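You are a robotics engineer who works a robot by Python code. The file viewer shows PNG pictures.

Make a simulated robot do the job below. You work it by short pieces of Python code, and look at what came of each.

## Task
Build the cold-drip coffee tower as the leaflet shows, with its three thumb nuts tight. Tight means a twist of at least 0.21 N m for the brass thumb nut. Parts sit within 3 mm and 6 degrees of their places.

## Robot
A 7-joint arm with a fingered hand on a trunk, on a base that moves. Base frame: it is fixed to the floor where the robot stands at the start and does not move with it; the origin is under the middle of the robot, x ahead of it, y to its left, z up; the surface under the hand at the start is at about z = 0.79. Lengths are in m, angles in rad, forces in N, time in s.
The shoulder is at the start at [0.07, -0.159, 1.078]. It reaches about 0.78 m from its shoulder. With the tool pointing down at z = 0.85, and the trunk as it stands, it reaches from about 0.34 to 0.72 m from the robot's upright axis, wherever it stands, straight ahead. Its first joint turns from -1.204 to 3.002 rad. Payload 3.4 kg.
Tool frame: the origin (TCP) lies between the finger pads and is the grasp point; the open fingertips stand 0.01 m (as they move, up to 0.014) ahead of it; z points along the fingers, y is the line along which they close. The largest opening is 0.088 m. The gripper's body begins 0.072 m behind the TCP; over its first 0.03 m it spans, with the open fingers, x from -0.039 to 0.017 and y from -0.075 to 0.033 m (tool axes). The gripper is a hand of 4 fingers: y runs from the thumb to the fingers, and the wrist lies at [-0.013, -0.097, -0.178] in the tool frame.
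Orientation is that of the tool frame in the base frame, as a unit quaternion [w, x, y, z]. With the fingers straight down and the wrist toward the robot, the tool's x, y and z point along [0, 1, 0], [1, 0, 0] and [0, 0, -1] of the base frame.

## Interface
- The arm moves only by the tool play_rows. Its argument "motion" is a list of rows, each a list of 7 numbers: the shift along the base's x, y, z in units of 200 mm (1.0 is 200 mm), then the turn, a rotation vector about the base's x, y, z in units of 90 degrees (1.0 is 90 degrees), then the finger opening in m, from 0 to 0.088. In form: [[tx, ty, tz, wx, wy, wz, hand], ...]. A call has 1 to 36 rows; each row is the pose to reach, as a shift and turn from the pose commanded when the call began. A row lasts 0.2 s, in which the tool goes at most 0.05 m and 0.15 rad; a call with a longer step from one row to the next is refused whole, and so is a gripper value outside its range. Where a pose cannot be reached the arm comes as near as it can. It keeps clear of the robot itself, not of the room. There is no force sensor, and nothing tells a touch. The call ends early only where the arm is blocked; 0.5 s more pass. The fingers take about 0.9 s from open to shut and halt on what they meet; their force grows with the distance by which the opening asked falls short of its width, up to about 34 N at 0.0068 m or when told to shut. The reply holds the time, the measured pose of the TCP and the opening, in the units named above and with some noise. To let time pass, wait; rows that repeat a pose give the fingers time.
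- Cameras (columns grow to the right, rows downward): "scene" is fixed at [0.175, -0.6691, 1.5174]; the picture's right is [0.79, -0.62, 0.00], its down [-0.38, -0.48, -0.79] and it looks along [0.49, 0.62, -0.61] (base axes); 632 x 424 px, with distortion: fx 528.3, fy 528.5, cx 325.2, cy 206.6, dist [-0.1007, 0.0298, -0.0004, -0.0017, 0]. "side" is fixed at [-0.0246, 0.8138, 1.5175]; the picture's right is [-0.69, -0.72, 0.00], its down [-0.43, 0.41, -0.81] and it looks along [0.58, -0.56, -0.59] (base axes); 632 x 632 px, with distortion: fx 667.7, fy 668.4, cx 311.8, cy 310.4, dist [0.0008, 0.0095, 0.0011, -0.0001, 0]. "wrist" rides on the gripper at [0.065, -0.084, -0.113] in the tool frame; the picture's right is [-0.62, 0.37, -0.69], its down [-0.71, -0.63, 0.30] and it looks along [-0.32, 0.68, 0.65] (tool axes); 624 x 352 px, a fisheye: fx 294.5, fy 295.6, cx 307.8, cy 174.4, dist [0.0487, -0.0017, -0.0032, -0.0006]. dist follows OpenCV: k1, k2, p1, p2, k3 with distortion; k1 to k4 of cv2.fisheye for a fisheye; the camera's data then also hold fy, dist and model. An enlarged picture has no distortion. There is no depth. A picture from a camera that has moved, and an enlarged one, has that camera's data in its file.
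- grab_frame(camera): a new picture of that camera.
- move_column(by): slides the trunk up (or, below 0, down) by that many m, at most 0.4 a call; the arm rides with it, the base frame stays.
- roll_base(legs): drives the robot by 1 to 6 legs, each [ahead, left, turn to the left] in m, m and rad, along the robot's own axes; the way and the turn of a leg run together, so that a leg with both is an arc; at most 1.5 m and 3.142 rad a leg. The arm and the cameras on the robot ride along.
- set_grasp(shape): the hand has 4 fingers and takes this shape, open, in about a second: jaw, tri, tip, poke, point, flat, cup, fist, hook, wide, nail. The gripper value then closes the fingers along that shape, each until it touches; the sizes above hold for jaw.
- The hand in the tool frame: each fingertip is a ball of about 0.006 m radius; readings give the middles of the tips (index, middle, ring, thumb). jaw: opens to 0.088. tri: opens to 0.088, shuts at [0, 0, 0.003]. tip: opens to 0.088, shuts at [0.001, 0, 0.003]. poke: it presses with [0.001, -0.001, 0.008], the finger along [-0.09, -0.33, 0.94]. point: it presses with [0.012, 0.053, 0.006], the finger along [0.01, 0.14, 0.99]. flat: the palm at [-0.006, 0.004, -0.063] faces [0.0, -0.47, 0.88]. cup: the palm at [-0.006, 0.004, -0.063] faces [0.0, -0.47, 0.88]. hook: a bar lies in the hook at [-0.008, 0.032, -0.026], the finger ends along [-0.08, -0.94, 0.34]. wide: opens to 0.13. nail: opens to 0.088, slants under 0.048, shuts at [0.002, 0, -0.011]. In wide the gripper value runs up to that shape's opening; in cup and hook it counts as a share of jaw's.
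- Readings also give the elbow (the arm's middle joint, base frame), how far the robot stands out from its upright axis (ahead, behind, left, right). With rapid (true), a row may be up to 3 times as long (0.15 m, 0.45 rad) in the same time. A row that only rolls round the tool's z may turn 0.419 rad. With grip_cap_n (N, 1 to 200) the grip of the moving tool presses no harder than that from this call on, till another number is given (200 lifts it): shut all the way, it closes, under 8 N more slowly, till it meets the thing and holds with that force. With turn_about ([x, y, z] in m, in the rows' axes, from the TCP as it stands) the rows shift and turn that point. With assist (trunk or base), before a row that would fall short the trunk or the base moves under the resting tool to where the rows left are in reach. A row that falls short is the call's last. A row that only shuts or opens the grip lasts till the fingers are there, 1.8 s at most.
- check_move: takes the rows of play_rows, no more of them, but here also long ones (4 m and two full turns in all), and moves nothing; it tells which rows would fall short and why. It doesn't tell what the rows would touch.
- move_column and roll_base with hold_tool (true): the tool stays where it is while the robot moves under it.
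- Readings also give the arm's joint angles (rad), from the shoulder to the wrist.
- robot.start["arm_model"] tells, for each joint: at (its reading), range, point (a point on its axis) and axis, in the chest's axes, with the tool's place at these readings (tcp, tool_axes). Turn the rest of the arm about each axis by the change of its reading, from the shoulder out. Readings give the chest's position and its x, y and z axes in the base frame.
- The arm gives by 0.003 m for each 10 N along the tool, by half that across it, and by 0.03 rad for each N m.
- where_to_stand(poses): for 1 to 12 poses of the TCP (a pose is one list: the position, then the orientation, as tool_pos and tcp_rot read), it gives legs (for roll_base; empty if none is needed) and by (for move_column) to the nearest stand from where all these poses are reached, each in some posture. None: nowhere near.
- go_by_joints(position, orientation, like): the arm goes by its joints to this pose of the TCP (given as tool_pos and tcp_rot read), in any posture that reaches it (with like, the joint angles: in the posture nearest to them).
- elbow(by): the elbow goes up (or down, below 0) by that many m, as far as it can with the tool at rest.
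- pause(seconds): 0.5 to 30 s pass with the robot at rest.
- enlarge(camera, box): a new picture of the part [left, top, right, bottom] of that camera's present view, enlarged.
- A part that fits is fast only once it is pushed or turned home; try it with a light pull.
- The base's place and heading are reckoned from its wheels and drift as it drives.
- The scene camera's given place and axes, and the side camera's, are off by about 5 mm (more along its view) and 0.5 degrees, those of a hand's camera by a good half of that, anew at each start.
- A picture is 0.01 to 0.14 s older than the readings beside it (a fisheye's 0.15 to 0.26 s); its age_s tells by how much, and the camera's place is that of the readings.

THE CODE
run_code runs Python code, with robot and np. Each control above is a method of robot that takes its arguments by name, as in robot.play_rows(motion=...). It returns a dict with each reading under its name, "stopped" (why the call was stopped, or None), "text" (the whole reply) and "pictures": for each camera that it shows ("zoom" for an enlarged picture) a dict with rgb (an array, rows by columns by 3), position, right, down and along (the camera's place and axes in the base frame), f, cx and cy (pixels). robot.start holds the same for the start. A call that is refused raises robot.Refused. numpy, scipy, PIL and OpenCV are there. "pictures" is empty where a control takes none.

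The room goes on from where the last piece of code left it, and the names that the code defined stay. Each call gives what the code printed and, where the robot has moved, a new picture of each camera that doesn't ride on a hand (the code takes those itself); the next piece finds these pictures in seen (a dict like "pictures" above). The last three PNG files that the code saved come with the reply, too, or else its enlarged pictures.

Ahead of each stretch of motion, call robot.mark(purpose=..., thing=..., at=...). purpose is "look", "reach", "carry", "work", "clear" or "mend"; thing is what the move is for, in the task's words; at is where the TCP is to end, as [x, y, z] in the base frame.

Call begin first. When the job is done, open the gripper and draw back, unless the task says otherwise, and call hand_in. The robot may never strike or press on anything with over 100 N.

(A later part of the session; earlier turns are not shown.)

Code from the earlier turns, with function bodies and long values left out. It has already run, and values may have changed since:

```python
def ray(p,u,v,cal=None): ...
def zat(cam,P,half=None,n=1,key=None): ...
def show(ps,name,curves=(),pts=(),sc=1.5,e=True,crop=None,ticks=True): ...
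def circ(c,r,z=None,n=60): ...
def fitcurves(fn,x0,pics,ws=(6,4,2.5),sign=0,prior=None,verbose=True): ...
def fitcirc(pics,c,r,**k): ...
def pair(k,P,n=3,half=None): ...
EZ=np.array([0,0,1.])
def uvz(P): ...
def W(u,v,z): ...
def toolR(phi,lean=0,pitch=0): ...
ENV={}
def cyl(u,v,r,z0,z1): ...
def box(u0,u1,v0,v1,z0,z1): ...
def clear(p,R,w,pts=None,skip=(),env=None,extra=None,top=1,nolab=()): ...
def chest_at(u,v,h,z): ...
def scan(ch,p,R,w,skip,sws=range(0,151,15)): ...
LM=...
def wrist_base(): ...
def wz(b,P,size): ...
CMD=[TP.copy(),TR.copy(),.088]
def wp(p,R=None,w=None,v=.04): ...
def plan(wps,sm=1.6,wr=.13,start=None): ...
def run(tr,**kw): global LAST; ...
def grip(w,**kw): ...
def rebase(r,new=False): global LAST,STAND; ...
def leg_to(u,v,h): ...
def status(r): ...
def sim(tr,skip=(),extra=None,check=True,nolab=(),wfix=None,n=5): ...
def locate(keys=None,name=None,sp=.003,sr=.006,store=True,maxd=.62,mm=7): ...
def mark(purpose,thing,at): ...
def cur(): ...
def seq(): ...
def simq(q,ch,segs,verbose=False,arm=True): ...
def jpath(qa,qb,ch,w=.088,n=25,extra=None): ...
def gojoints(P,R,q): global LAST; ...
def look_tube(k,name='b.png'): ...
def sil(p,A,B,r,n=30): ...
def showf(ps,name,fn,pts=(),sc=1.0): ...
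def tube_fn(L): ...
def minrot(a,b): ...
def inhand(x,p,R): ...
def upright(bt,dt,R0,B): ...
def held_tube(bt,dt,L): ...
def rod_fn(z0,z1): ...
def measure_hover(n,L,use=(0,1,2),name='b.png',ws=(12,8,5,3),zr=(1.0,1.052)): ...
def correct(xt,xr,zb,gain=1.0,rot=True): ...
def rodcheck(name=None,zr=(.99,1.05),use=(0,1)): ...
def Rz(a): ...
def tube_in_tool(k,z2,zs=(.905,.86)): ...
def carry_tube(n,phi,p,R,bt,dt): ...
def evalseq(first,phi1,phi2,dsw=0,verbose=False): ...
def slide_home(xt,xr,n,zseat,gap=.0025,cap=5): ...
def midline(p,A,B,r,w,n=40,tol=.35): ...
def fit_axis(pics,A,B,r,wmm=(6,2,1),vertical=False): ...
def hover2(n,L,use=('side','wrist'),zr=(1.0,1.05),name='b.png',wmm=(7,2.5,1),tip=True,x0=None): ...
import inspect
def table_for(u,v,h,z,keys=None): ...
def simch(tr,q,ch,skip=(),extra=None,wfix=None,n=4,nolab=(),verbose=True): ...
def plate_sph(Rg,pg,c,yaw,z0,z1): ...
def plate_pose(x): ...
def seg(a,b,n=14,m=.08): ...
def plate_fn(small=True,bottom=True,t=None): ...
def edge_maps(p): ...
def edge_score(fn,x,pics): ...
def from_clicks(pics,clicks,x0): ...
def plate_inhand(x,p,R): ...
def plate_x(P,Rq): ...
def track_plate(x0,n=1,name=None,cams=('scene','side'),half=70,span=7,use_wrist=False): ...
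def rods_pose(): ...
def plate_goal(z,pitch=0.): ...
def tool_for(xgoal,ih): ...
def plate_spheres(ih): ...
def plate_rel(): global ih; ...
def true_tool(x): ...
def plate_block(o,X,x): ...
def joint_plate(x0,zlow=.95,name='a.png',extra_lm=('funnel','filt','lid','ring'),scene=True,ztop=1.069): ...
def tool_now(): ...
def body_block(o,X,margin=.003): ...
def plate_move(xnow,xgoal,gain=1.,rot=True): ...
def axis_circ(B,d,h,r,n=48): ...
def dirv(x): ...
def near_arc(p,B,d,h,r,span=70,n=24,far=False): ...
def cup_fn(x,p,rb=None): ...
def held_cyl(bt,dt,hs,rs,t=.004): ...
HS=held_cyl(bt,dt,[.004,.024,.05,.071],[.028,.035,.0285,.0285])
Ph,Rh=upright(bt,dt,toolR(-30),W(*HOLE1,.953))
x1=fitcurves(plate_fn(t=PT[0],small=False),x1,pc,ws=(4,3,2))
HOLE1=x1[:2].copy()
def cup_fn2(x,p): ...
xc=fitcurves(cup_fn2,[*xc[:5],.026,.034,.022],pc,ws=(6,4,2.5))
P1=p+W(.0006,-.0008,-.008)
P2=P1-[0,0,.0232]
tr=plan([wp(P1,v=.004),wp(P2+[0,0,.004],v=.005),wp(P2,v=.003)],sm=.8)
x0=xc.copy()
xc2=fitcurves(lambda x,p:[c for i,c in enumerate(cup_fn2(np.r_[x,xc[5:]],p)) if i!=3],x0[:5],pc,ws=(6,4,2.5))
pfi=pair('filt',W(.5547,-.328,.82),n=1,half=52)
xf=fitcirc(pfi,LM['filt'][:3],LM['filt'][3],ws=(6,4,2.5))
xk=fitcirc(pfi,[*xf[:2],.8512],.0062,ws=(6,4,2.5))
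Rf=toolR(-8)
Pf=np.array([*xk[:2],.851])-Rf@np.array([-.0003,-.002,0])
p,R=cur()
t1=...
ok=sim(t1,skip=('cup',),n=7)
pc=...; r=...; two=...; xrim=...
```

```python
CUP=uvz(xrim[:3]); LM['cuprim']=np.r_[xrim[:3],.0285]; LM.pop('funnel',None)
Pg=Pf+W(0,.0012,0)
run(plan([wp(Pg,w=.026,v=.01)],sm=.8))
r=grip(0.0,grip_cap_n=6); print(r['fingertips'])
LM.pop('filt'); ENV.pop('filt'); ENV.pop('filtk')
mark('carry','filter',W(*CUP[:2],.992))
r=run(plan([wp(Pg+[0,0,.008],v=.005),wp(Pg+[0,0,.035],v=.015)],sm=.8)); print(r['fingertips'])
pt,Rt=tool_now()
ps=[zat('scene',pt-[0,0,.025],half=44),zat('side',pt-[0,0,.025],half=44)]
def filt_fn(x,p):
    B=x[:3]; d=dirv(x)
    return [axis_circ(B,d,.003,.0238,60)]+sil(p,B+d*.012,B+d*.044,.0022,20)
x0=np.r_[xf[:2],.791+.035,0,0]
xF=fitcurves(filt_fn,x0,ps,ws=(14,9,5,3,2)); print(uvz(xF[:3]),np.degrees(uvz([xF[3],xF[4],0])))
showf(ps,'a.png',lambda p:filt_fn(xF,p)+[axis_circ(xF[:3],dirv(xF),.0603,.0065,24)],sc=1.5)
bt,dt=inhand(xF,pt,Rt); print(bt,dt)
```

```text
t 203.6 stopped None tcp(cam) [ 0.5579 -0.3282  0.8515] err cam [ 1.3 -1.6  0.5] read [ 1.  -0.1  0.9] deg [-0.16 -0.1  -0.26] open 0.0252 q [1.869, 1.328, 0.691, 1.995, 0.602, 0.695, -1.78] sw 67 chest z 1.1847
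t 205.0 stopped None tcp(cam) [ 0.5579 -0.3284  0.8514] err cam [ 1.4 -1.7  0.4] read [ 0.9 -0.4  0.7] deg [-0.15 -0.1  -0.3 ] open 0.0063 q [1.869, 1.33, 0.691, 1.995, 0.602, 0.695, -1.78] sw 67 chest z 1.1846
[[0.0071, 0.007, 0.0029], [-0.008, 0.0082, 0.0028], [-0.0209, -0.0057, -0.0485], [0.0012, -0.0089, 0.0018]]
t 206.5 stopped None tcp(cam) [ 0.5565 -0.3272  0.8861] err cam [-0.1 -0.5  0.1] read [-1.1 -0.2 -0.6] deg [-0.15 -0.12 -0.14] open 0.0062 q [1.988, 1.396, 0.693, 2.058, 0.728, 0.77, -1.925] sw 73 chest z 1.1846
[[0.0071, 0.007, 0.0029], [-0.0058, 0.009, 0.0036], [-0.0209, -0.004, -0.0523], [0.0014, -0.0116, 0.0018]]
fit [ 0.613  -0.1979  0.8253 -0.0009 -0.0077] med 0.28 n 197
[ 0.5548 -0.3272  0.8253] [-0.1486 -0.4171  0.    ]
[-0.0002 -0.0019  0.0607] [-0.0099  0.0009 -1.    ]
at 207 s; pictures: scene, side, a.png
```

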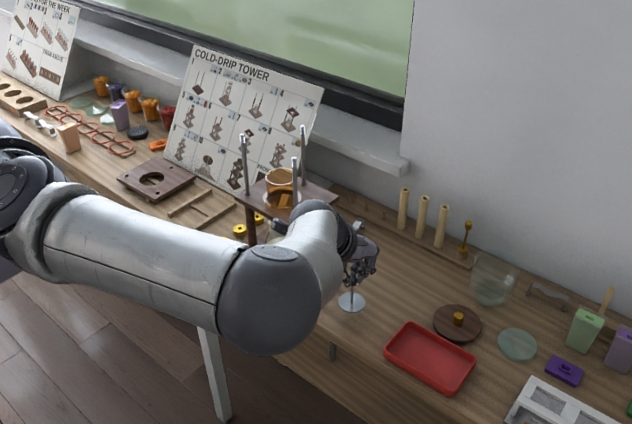

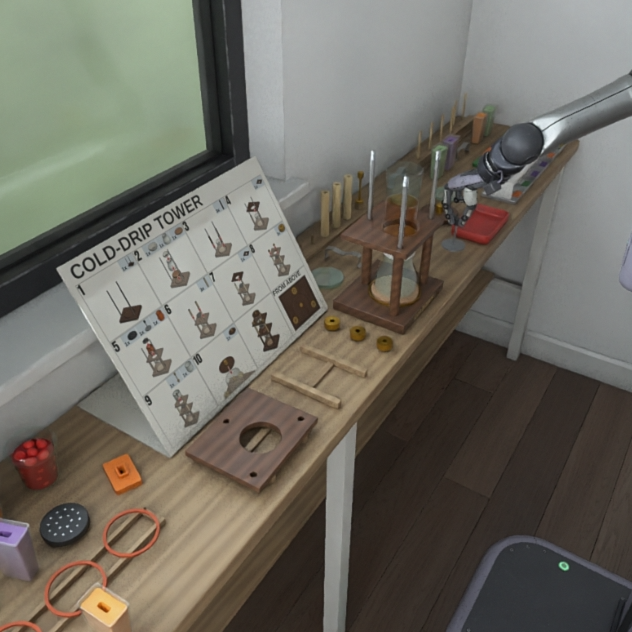

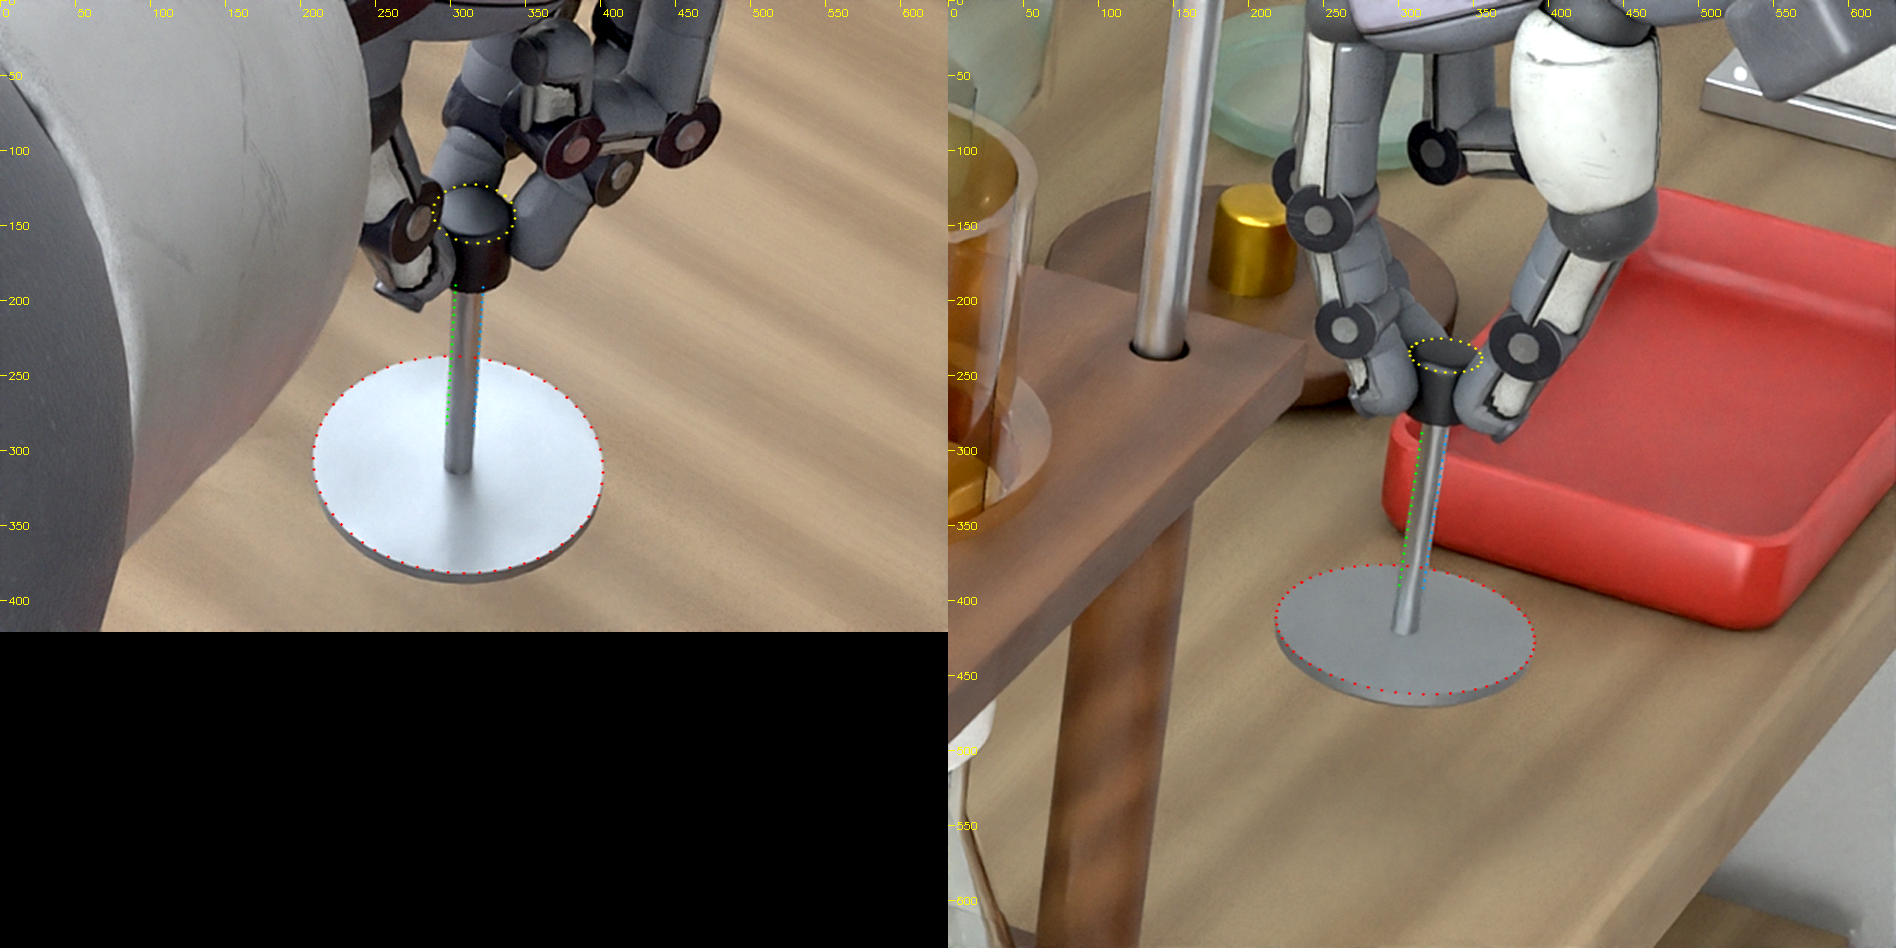

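```python
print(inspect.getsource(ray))
def on_toolx(p,uv,x):
    o,d=ray(p,np.array(uv)/1.5); ol=(o-pt)@Rt; dl=d@Rt; return np.round((ol+dl*(x-ol[0])/dl[0]-[bt[0],bt[1],bt[2]-.0603])*1e3,1)
for nm,p_,uv,xs in(('thumb DIP -x',ps[0],(412,229),(-.005,-.007)),('middle DIP -x',ps[0],(618,177),(-.013,-.016)),('index DIP +x',ps[1],(1345-948,329),(.012,.015)),('thumb DIP +x',ps[1],(1524-948,351),(.006,.009)),('index PIP +x',ps[1],(1317-948,220),(.012,.016))):
    print(nm,[on_toolx(p_,uv,x) for x in xs])
HS=held_cyl(bt,dt,[.002],[.0238],t=.002)
Ph,Rh=upright(bt,dt,toolR(-28),W(*CUP[:2],CUP[2]+.007))
tr=plan([wp(W(.56,-.32,1.05),v=.04),wp(W(.57,-.25,1.16),Rh,v=.04),wp([Ph[0],Ph[1],1.16],v=.035),wp(Ph+[0,0,.025],v=.03),wp(Ph,v=.012)],sm=1.4)
sim(tr,extra=HS,wfix=.012,n=7)
```

```text
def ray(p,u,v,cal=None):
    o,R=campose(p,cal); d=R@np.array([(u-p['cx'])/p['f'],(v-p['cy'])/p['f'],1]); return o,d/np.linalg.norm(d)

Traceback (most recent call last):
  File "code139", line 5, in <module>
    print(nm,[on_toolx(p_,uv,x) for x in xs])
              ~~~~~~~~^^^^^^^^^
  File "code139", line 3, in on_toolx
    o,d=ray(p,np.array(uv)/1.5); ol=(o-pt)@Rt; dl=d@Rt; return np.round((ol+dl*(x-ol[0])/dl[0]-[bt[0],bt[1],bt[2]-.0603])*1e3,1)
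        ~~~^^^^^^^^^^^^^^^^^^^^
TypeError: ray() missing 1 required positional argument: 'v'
at 207 s; pictures: none, as the robot has not moved
```

```python
def on_toolx(p,uv,x):
    o,d=ray(p,uv[0]/1.5,uv[1]/1.5); ol=(o-pt)@Rt; dl=d@Rt; return np.round((ol+dl*(x-ol[0])/dl[0]-[bt[0],bt[1],bt[2]-.0603])*1e3,1)
for nm,p_,uv,xs in(('thumb DIP -x',ps[0],(412,229),(-.005,-.007)),('middle DIP -x',ps[0],(618,177),(-.013,-.016)),('index DIP +x',ps[1],(1345-948,329),(.012,.015)),('thumb DIP +x',ps[1],(1524-948,351),(.006,.009)),('index PIP +x',ps[1],(1317-948,220),(.012,.016))):
    print(nm,[on_toolx(p_,uv,x) for x in xs])
HS=held_cyl(bt,dt,[.002],[.0238],t=.002)
Ph,Rh=upright(bt,dt,toolR(-28),W(*CUP[:2],CUP[2]+.007))
tr=plan([wp(W(.56,-.32,1.05),v=.04),wp(W(.57,-.25,1.16),Rh,v=.04),wp([Ph[0],Ph[1],1.16],v=.035),wp(Ph+[0,0,.025],v=.03),wp(Ph,v=.012)],sm=1.4)
sim(tr,extra=HS,wfix=.012,n=7)
```

```text
thumb DIP -x [array([ -4.8, -18.3, -11.8]), array([ -6.8, -20.4, -14.7])]
middle DIP -x [array([-12.8,  20. ,  -3.6]), array([-15.8,  16.5,  -8.1])]
index DIP +x [array([12.2, 14. , -5.5]), array([15.2, 12.4, -7.3])]
thumb DIP +x [array([  6.2, -18.9, -10.4]), array([  9.2, -20.4, -12.2])]
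index PIP +x [array([ 12.2,  22.6, -24.6]), array([ 16.2,  20.4, -26.9])]
17 rows; hand [(0.006, 'cup', 'held', 16), (0.0241, 'rodB', 'index', 16), (0.0263, 'rodR', 'held', 9), (0.0394, 'rodL', 'held', 12), (0.0499, 'table', 'held', 0), (0.057, 'plate1', 'held', 16), (0.0743, 'tB', 'held', 16)] arm (0.112, 'rodR', 0) q [ 2.22  0.68  1.03  2.04  1.32  1.39 -1.34] sw 63 e 0.0001 limit margin 0.36 (4, 3)
check: every row is in reach
at 207 s; pictures: scene, side
```

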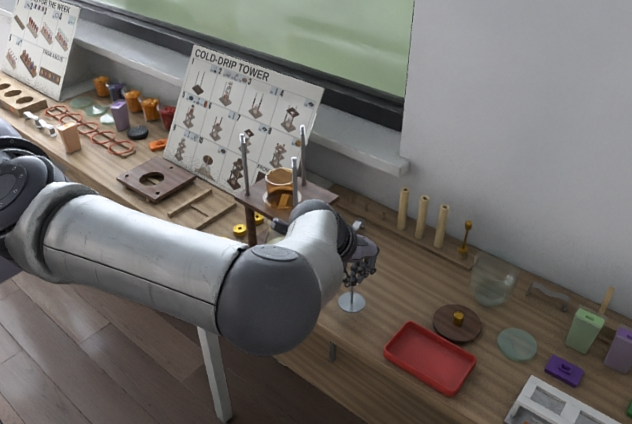

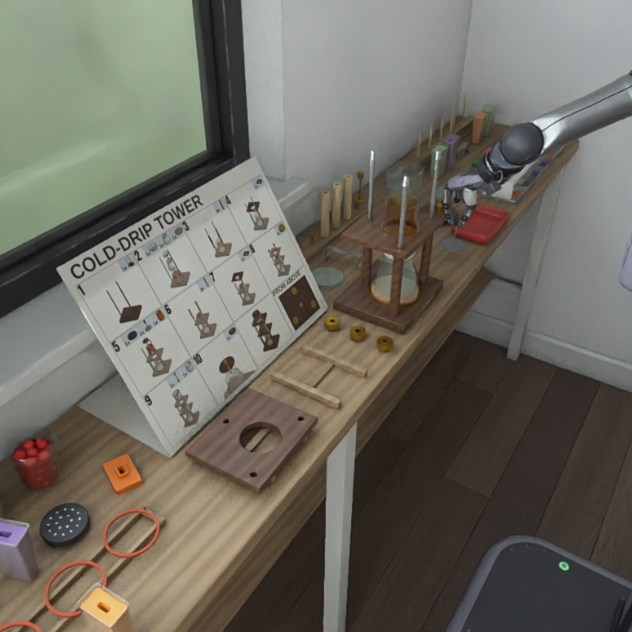

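```python
r=run(tr); print(r['fingertips'])
pt,Rt=tool_now(); B0=pt+Rt@bt; d0=Rt@dt
ps=[zat('scene',B0+[0,0,.015],half=48),zat('side',B0+[0,0,.015],half=48)]
xF=fitcurves(filt_fn,np.r_[B0,d0[0]/d0[2],d0[1]/d0[2]],ps,ws=(12,8,5,3,2)); print('filter - cup',np.round((uvz(xF[:3])-CUP)*1e3,1),np.degrees(uvz([xF[3],xF[4],0])))
showf(ps,'a.png',lambda p:filt_fn(xF,p)+two(xrim,p),sc=1.5)
```

```text
t 210.5 stopped None tcp(cam) [ 0.5892 -0.1382  1.0646] err cam [ 0.3 -0.9  0.9] read [ 0.6 -0.9 -0.5] deg [-0.03 -0.08  0.25] open 0.0066 q [2.232, 0.679, 1.016, 2.037, 1.326, 1.381, -1.344] sw 62 chest z 1.1847
[[0.0076, 0.0053, 0.003], [-0.0073, 0.0089, 0.0025], [-0.0207, -0.0037, -0.0526], [-0.0003, -0.0099, 0.0017]]
fit [ 0.603  -0.0059  1.0047  0.0152 -0.0192] med 0.5 n 190
filter - cup [ 0.1 -0.6  8.7] [ 0.6118 -1.2641  0.    ]
at 211 s; pictures: scene, side, a.png
```

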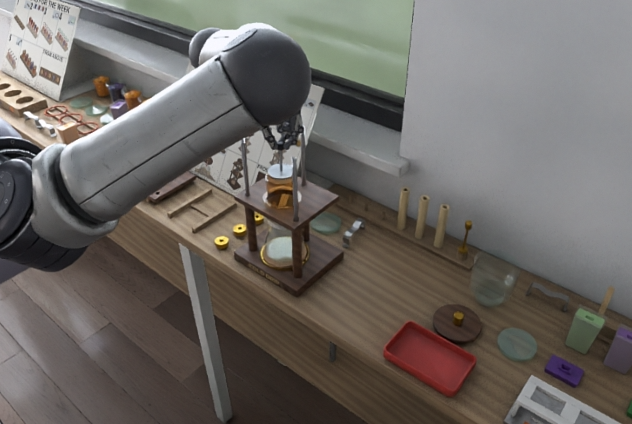

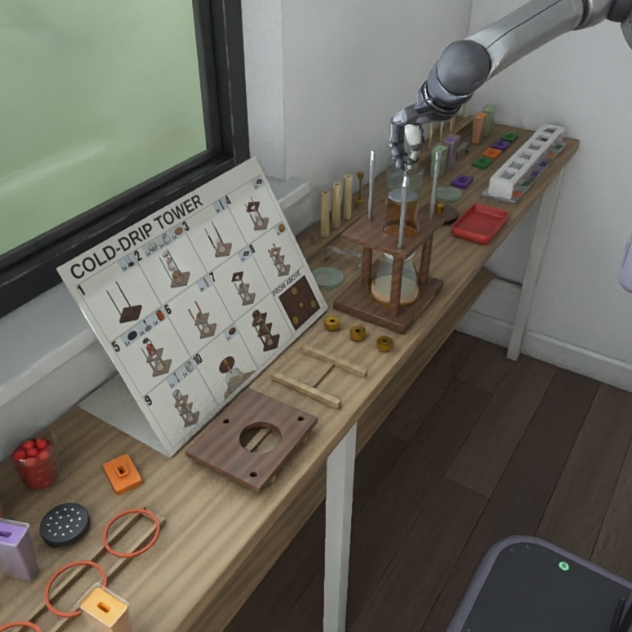

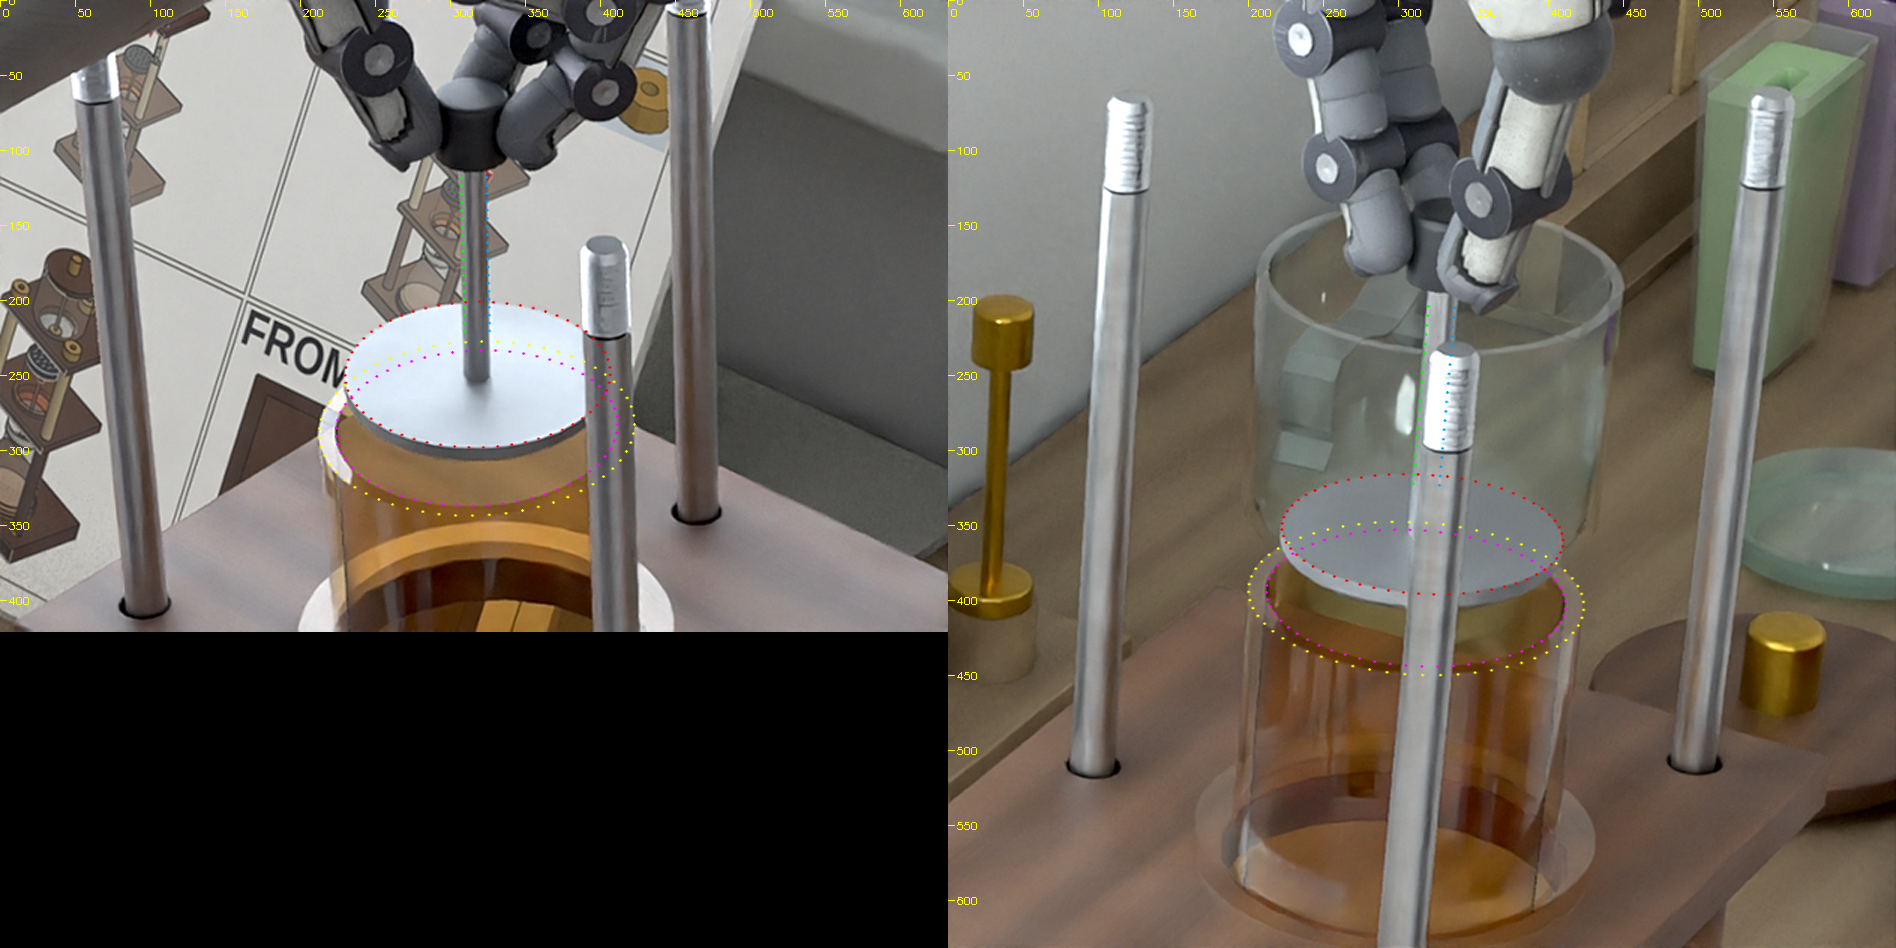

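```python
p,R=cur(); d=dirv(xF); dg=W(-.004,.008,0)+EZ; dg/=np.linalg.norm(dg); Q=minrot(d,dg); B=xF[:3]
Bend=W(CUP[0]-.0001,CUP[1]+.0004,CUP[2]-.0613); Pe=p+(Q@(pt-B)+Bend-pt)
tr=plan([wp(p+W(0,.0005,-.006),v=.004),wp(p+W(0,.0005,-.018),v=.005),wp(Pe+[0,0,.008],Q@R,v=.012),wp(Pe,v=.004)],sm=.8)
if sim(tr,wfix=.012,skip=('cup',)):
    r=run(tr); print(r['fingertips'])
    pt,Rt=tool_now(); b=wrist_base()
    ps=[zat('scene',W(*CUP[:2],.985),half=40),zat('side',W(*CUP[:2],.975),half=44),wz(b,W(*CUP[:2],.975),.06)]
    B0=pt+Rt@bt; d0=Rt@dt; x0=np.r_[B0,d0[0]/d0[2],d0[1]/d0[2]]
    showf(ps,'a.png',lambda p:filt_fn(x0,p)+two(xrim,p),sc=1)
```

```text
11 rows; hand [(0.0133, 'rodL', 'palm', 10), (0.0185, 'rodB', 'index', 4), (0.0293, 'rodR', 'palm', 10), (0.0378, 'plate1', 'middle', 10), (0.0608, 'tB', 'index', 10)] arm (0.068, 'rodL', 10) q [ 2.1   0.62  0.93  2.06  1.15  1.33 -1.18] sw 60 e 0.0 limit margin 0.45 (4, 8)
check: every row is in reach
t 213.2 stopped None tcp(cam) [ 0.5882 -0.135   0.9931] err cam [ 0.5 -0.5 -0.6] read [ 0.2 -0.6  0.7] deg [0.17 0.11 0.05] open 0.0057 q [2.091, 0.625, 0.939, 2.061, 1.145, 1.337, -1.185] sw 61 chest z 1.1846
[[0.0069, 0.0058, 0.0043], [-0.0073, 0.0089, 0.0025], [-0.0213, -0.0035, -0.0542], [-0.0003, -0.0099, 0.0017]]
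at 213 s; pictures: scene, side, a.png
```

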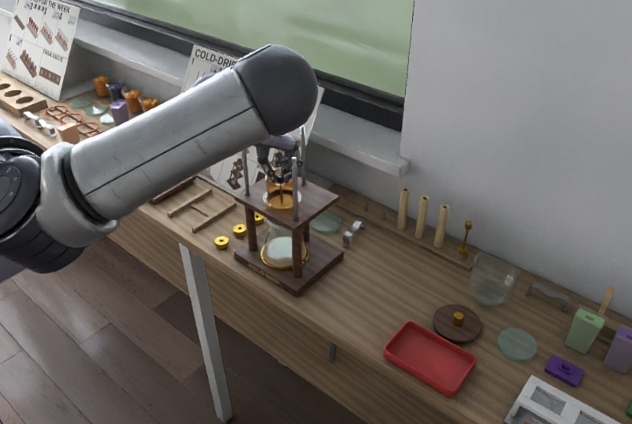

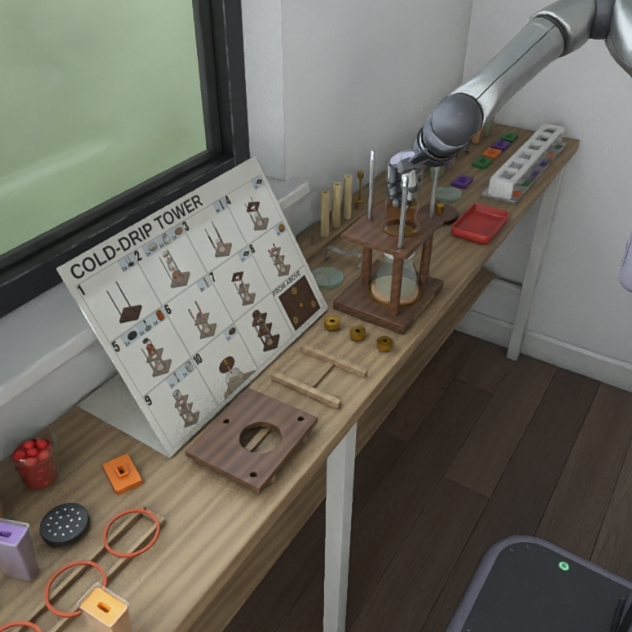

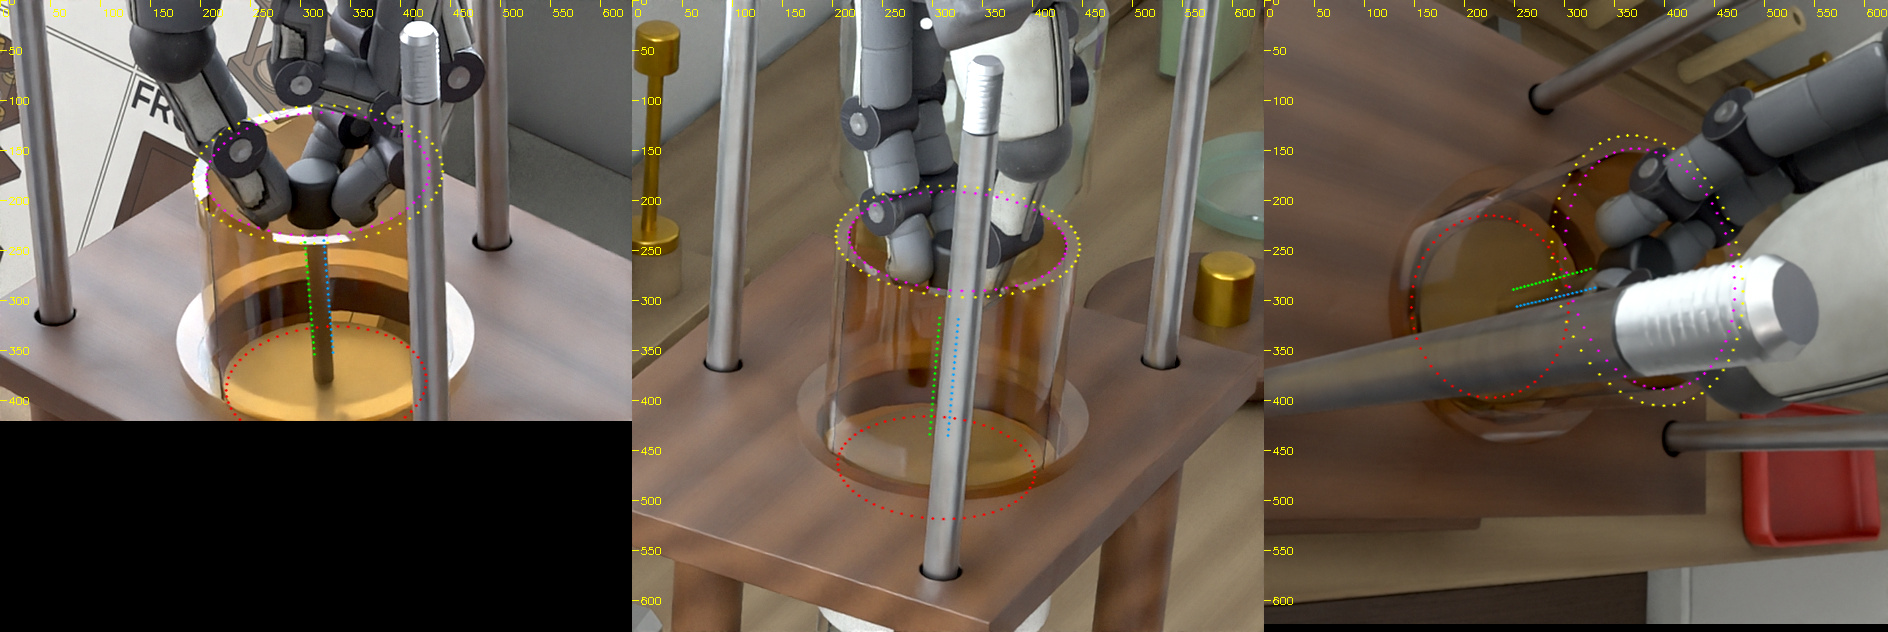

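```python
p,R=cur(); r=run(plan([wp(p-[0,0,.003],v=.002)],sm=.6)); print(r['fingertips'])
mark('clear','filter',p+[0,0,.11]); r=grip(.016); print(r['fingertips'])
ps=[zat('scene',W(*CUP[:2],.972),half=44),zat('side',W(*CUP[:2],.972),half=44)]
show(ps,'a.png',curves=two(xrim,0)+[circ(W(*CUP[:2],.984),.0065,n=24)],sc=1.5)
```

```text
t 214.3 stopped None tcp(cam) [ 0.589  -0.1349  0.9911] err cam [ 1.2 -0.4  0.4] read [1.1 0.  0.7] deg [0.12 0.01 0.06] open 0.0056 q [2.082, 0.62, 0.934, 2.058, 1.136, 1.333, -1.178] sw 61 chest z 1.1846
[[0.0069, 0.0058, 0.0043], [-0.0082, 0.0086, 0.0036], [-0.0213, -0.0035, -0.0542], [-0.0003, -0.0099, 0.0017]]
t 216.0 stopped None tcp(cam) [ 0.5885 -0.1342  0.9932] err cam [0.7 0.3 2.5] read [0.6 0.4 3.5] deg [ 0.19 -0.09  0.16] open 0.0146 q [2.086, 0.621, 0.937, 2.058, 1.14, 1.333, -1.182] sw 61 chest z 1.1852
[[0.0071, 0.0109, 0.0036], [-0.0081, 0.0099, 0.0026], [-0.0213, -0.0035, -0.0542], [-0.0016, -0.0114, 0.0005]]
at 216 s; pictures: scene, side, a.png
```

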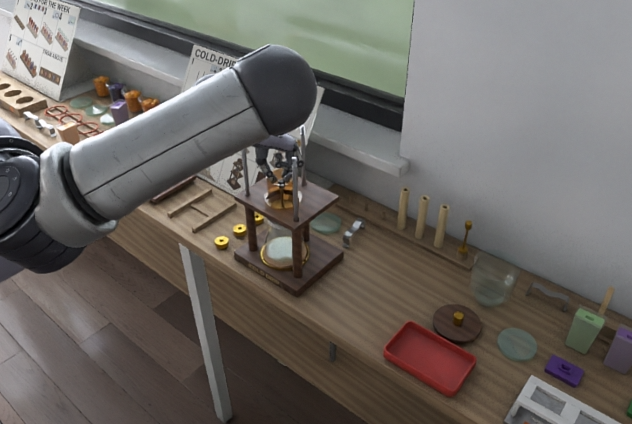

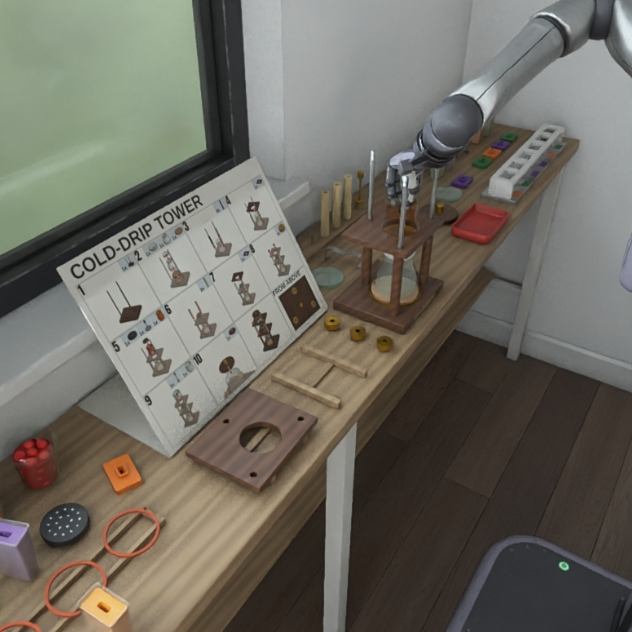

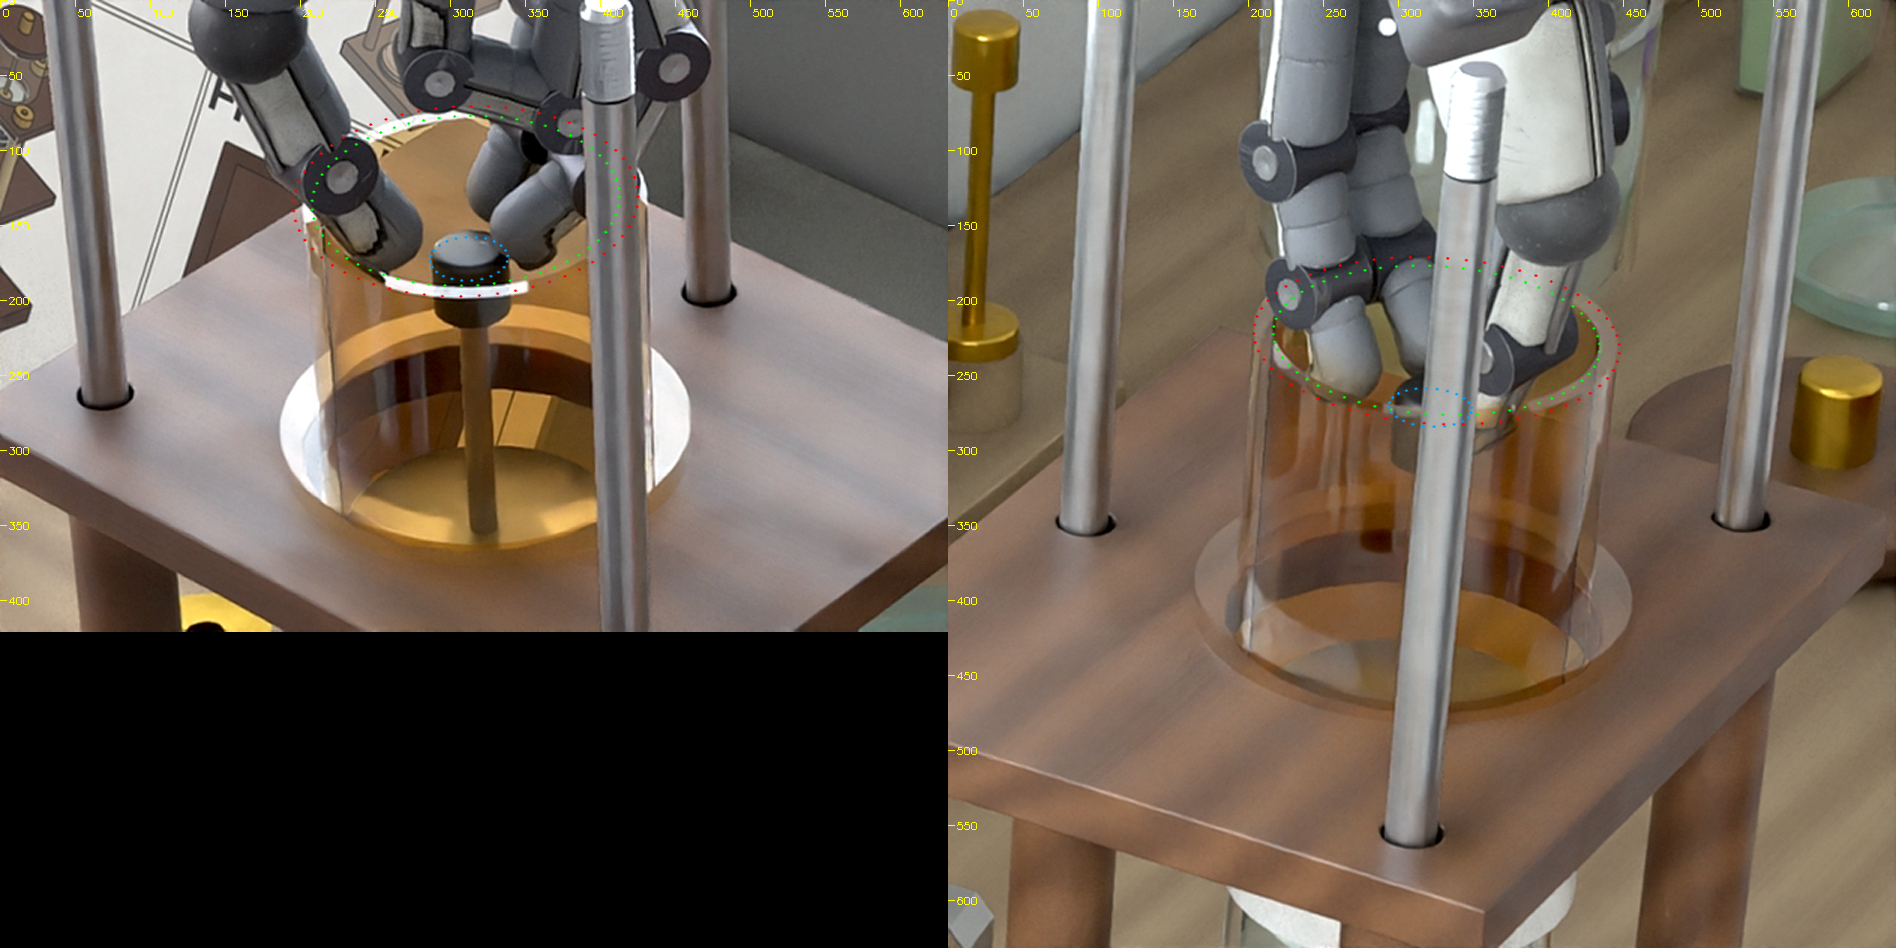

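```python
p,R=cur(); r=run(plan([wp(p+[0,0,.012],v=.005),wp(p+[0,0,.125],v=.04)],sm=1.0))
pc=pair('x',W(*HOLE1,.975),n=1,half=52)
xrim=fitcurves(two,xrim,pc,ws=(6,4,3,2)); CUP=uvz(xrim[:3]); print('rim',CUP,xrim[3:]); LM['cuprim']=np.r_[xrim[:3],.0285]
xk2=fitcirc(pc,W(*CUP[:2],.985),.0063,ws=(6,4,2.5)); print('knob',uvz(xk2[:3]))
showf(pc,'a.png',lambda p:two(xrim,p)+[circ(xk2[:3],xk2[3],n=24)],sc=1.3)
zd=zat('side',W(.7023,.5344,.80),half=45); show([zd,zat('side',W(.7023,.5344,.80),half=130)],'b.png',curves=[circ(LM['disc'][:3],LM['disc'][3],n=48),circ([*LM['disc'][:2],.791],.0245,n=48)],sc=1.5)
Pdk=W(.7023,.5344,.803)
for phi in(-10,0,10,20,30,45): print(phi,clear(Pdk,toolR(phi),.074,skip=('disc','table'),top=3))
for st in((.14,.45,0),(.14,.38,10),(.15,.30,20),(.15,.22,25),(.14,.55,0),(.15,.35,20)):
    ch=chest_at(*st,1.185)
    for phi in(10,25): print(st,phi,scan(ch,Pdk,toolR(phi),.07,()))
```

```text
t 218.3 stopped None tcp(cam) [ 0.5883 -0.1351  1.1163] err cam [ 0.6 -0.6  0.6] read [ 1.6 -0.8  0.3] deg [0.25 0.23 0.05] open 0.0165 q [2.309, 0.667, 1.087, 1.988, 1.426, 1.468, -1.436] sw 63 chest z 1.1825
fit [ 0.601  -0.0051  0.996   0.0285  0.0255] med 0.25 n 235
rim [ 0.5853 -0.1365  0.996 ] [0.0285 0.0255]
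fit [ 0.5999 -0.0042  0.9863  0.0057] med 0.48 n 170
knob [ 0.5844 -0.1354  0.9863]
-10 [(0.0066, 'fruit', 'index'), (0.007, 'berries', 'middle'), (0.0147, 'oring', 'thumb')]
0 [(0.006, 'fruit', 'middle'), (0.0085, 'berries', 'middle'), (0.0089, 'oring', 'thumb')]
10 [(0.0044, 'oring', 'thumb'), (0.0047, 'fruit', 'middle'), (0.0122, 'berries', 'middle')]
20 [(0.002, 'oring', 'thumb'), (0.0053, 'fruit', 'middle'), (0.0163, 'berries', 'ring')]
30 [(0.0021, 'oring', 'thumb'), (0.0072, 'fruit', 'middle'), (0.0156, 'berries', 'ring')]
45 [(0.0067, 'oring', 'thumb'), (0.0125, 'fruit', 'middle'), (0.0158, 'purple', 'index')]
(0.14, 0.45, 0) 10   -  99  99  99  99  99  99  99  99  99  99 
(0.14, 0.45, 0) 25   -  99  99  99  99  99  99  99  99  99  99 
(0.14, 0.38, 10) 10   -  99  99  99  99  99  99  99  99  99  99 
(0.14, 0.38, 10) 25   -  99  99  99  99  99  99  99  99  99  99 
(0.15, 0.3, 20) 10   -  99  99  99  99  99  99  99  99  99  99 
(0.15, 0.3, 20) 25   -  99  99  99  99  99  99  99  99  99  99 
(0.15, 0.22, 25) 10   -   -  99  99  99  99  99  99  99  99  99 
(0.15, 0.22, 25) 25   -  99  99  99  99  99  99  99  99  99  99 
(0.14, 0.55, 0) 10  99  99  99  99  99  99  99  99  99  99  99 
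(0.14, 0.55, 0) 25  99  99  99  99  99  99  99  99  99  99   - 
(0.15, 0.35, 20) 10  99  99  99  99  99  99  99  99  99  99  99 
(0.15, 0.35, 20) 25  99  99  99  99  99  99  99  99  99  99  99 
at 218 s; pictures: scene, side, a.png, b.png
```

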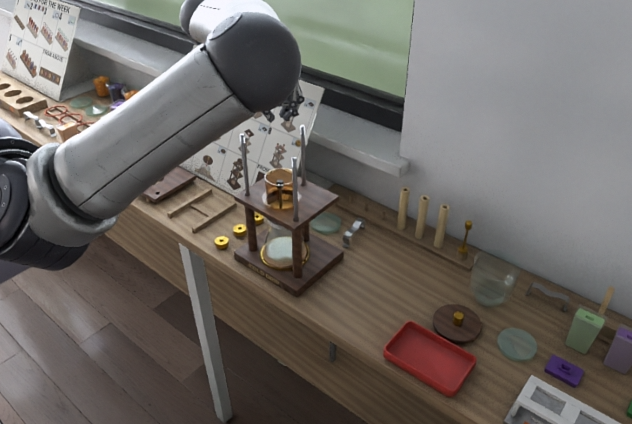

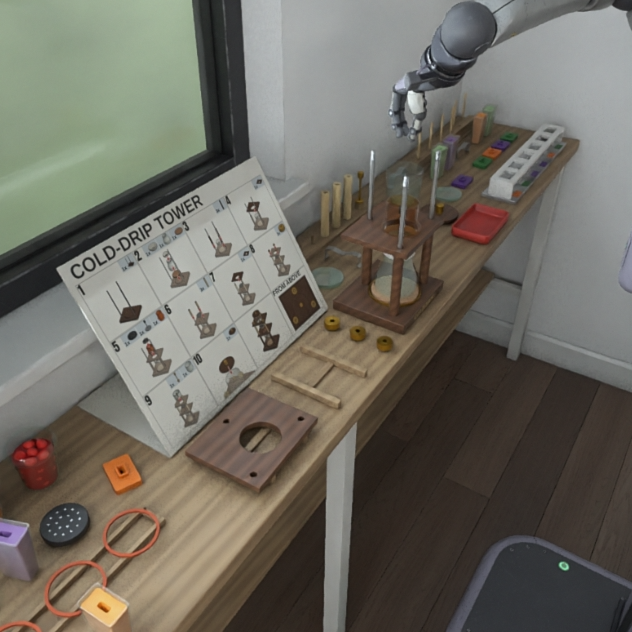

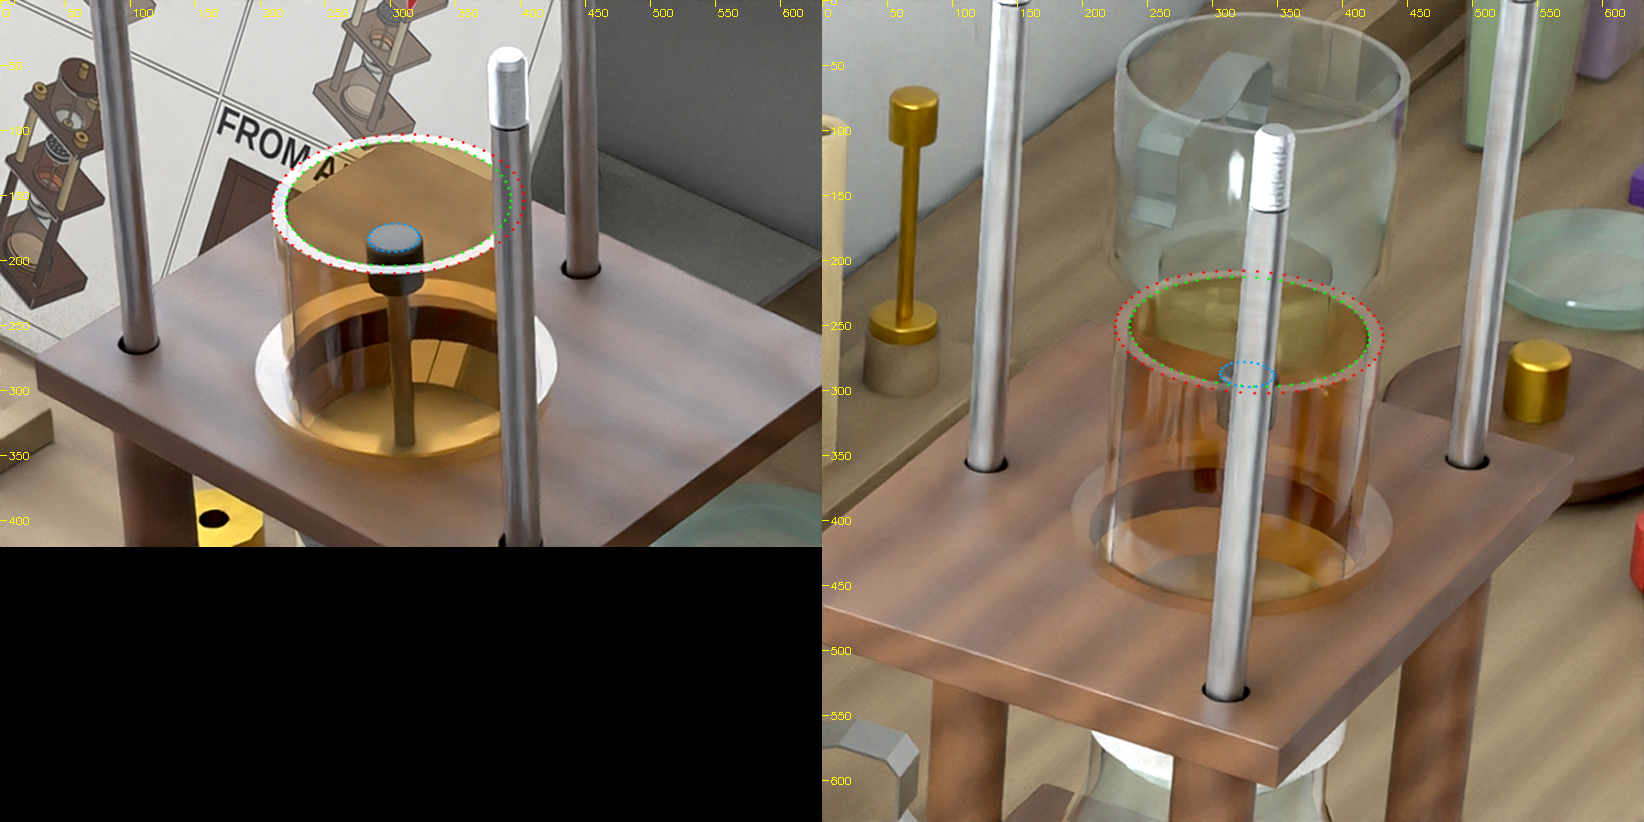

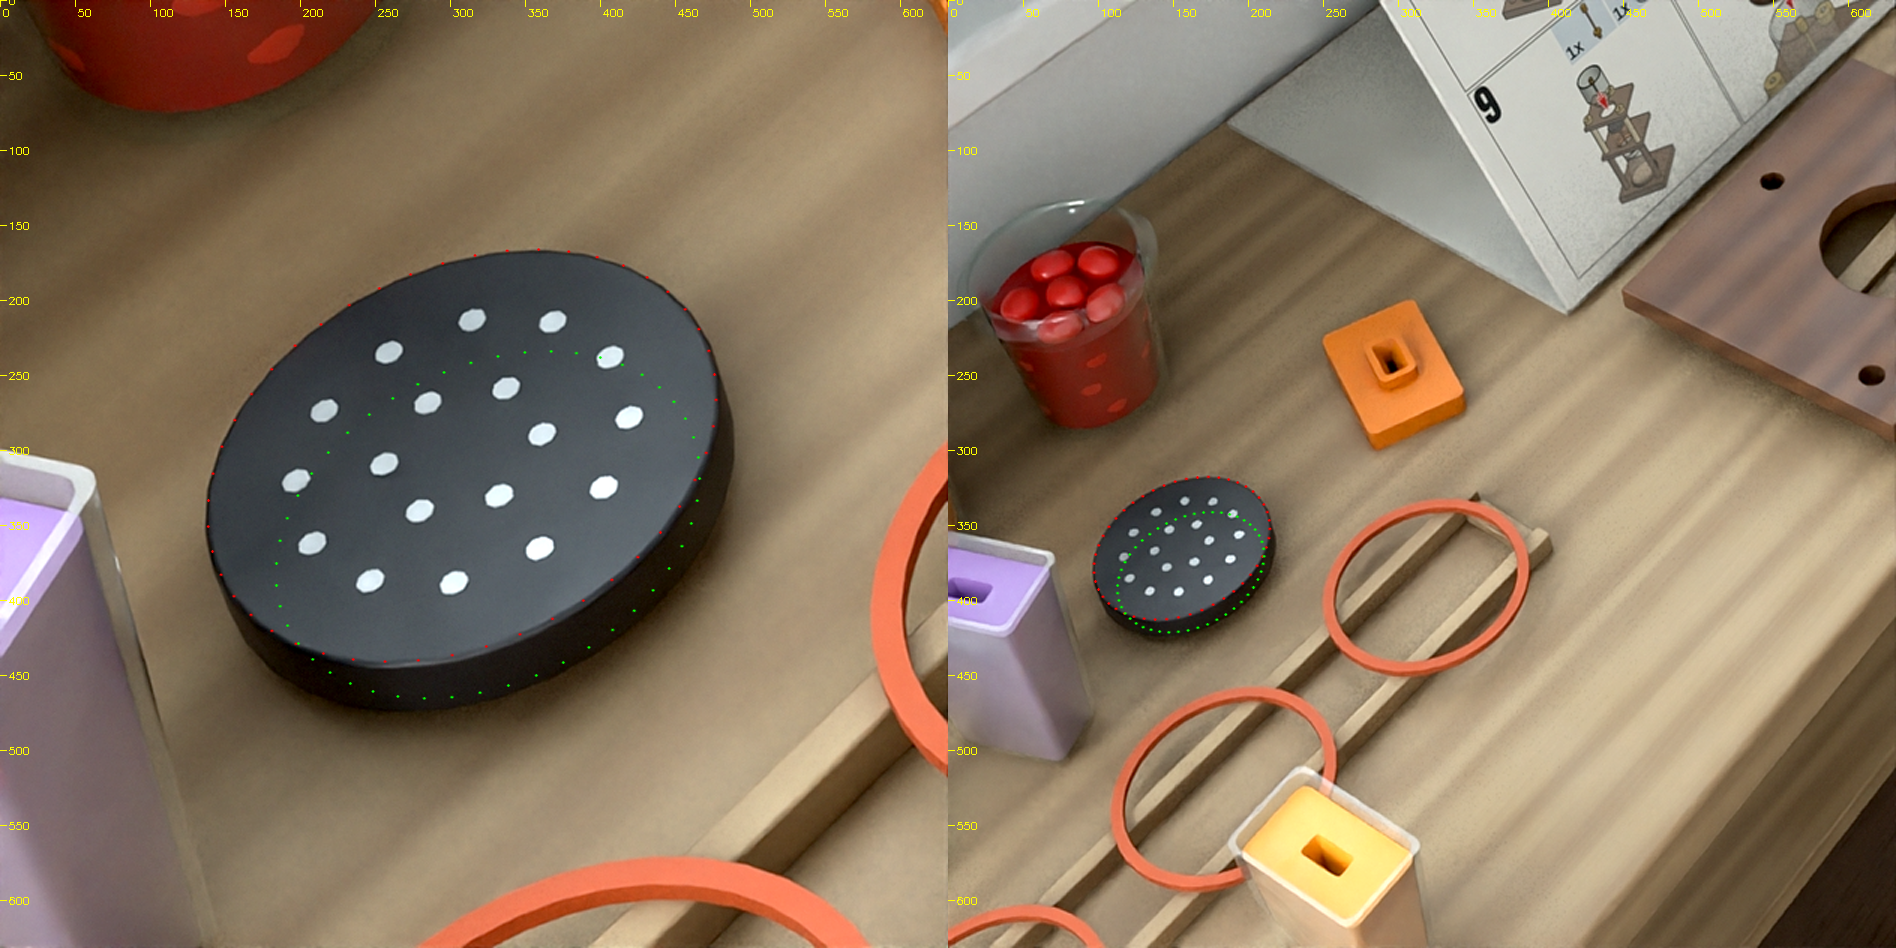

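```python
Rd=toolR(-5); Pdk=W(.7023,.5344,.805)-Rd@np.array([0,-.001,0])
mark('reach','black perforated disc',Pdk)
L=leg_to(.138,.45,0); print(L)
r=robot.roll_base(legs=[L]); w_=CMD[2]; rebase(r,True); CMD[2]=w_; status(r); print(r['stopped'],r['robot x, y, heading'])
LM['oring']=np.r_[W(.623,.498,.802),.034]
b=locate(keys=['disc','p2_R','p2_L','p2_B','nut3','nut1'],sp=.015,sr=.015,mm=16,name='a.png')
```

```text
[0.03709893671975367, 0.47838951255200257, 0.0034286958584346383]
t 221.3 stopped None tcp(cam) [0.6282 0.3389 1.1161] err cam [-0.1 -0.2  0.1] read [0. 0. 0.] deg [ 0.04 -0.01  0.03] open 0.0153 q [2.309, 0.668, 1.086, 1.988, 1.422, 1.468, -1.436] sw 63 chest z 1.1821
None [0.0315, 0.4657, 0.224]
locate: tcp off (u,v,z) mm [-0.2  8.5 -0.2] rot deg [-0.09  0.13 -0.03] sd [1.  0.3 0.4] {'disc': 6.5, 'p2_R': 0.2, 'p2_L': 0.1, 'p2_B': 0.1, 'nut3': 0.2, 'nut1': 0.1}
at 221 s; pictures: scene, side, a.png
```

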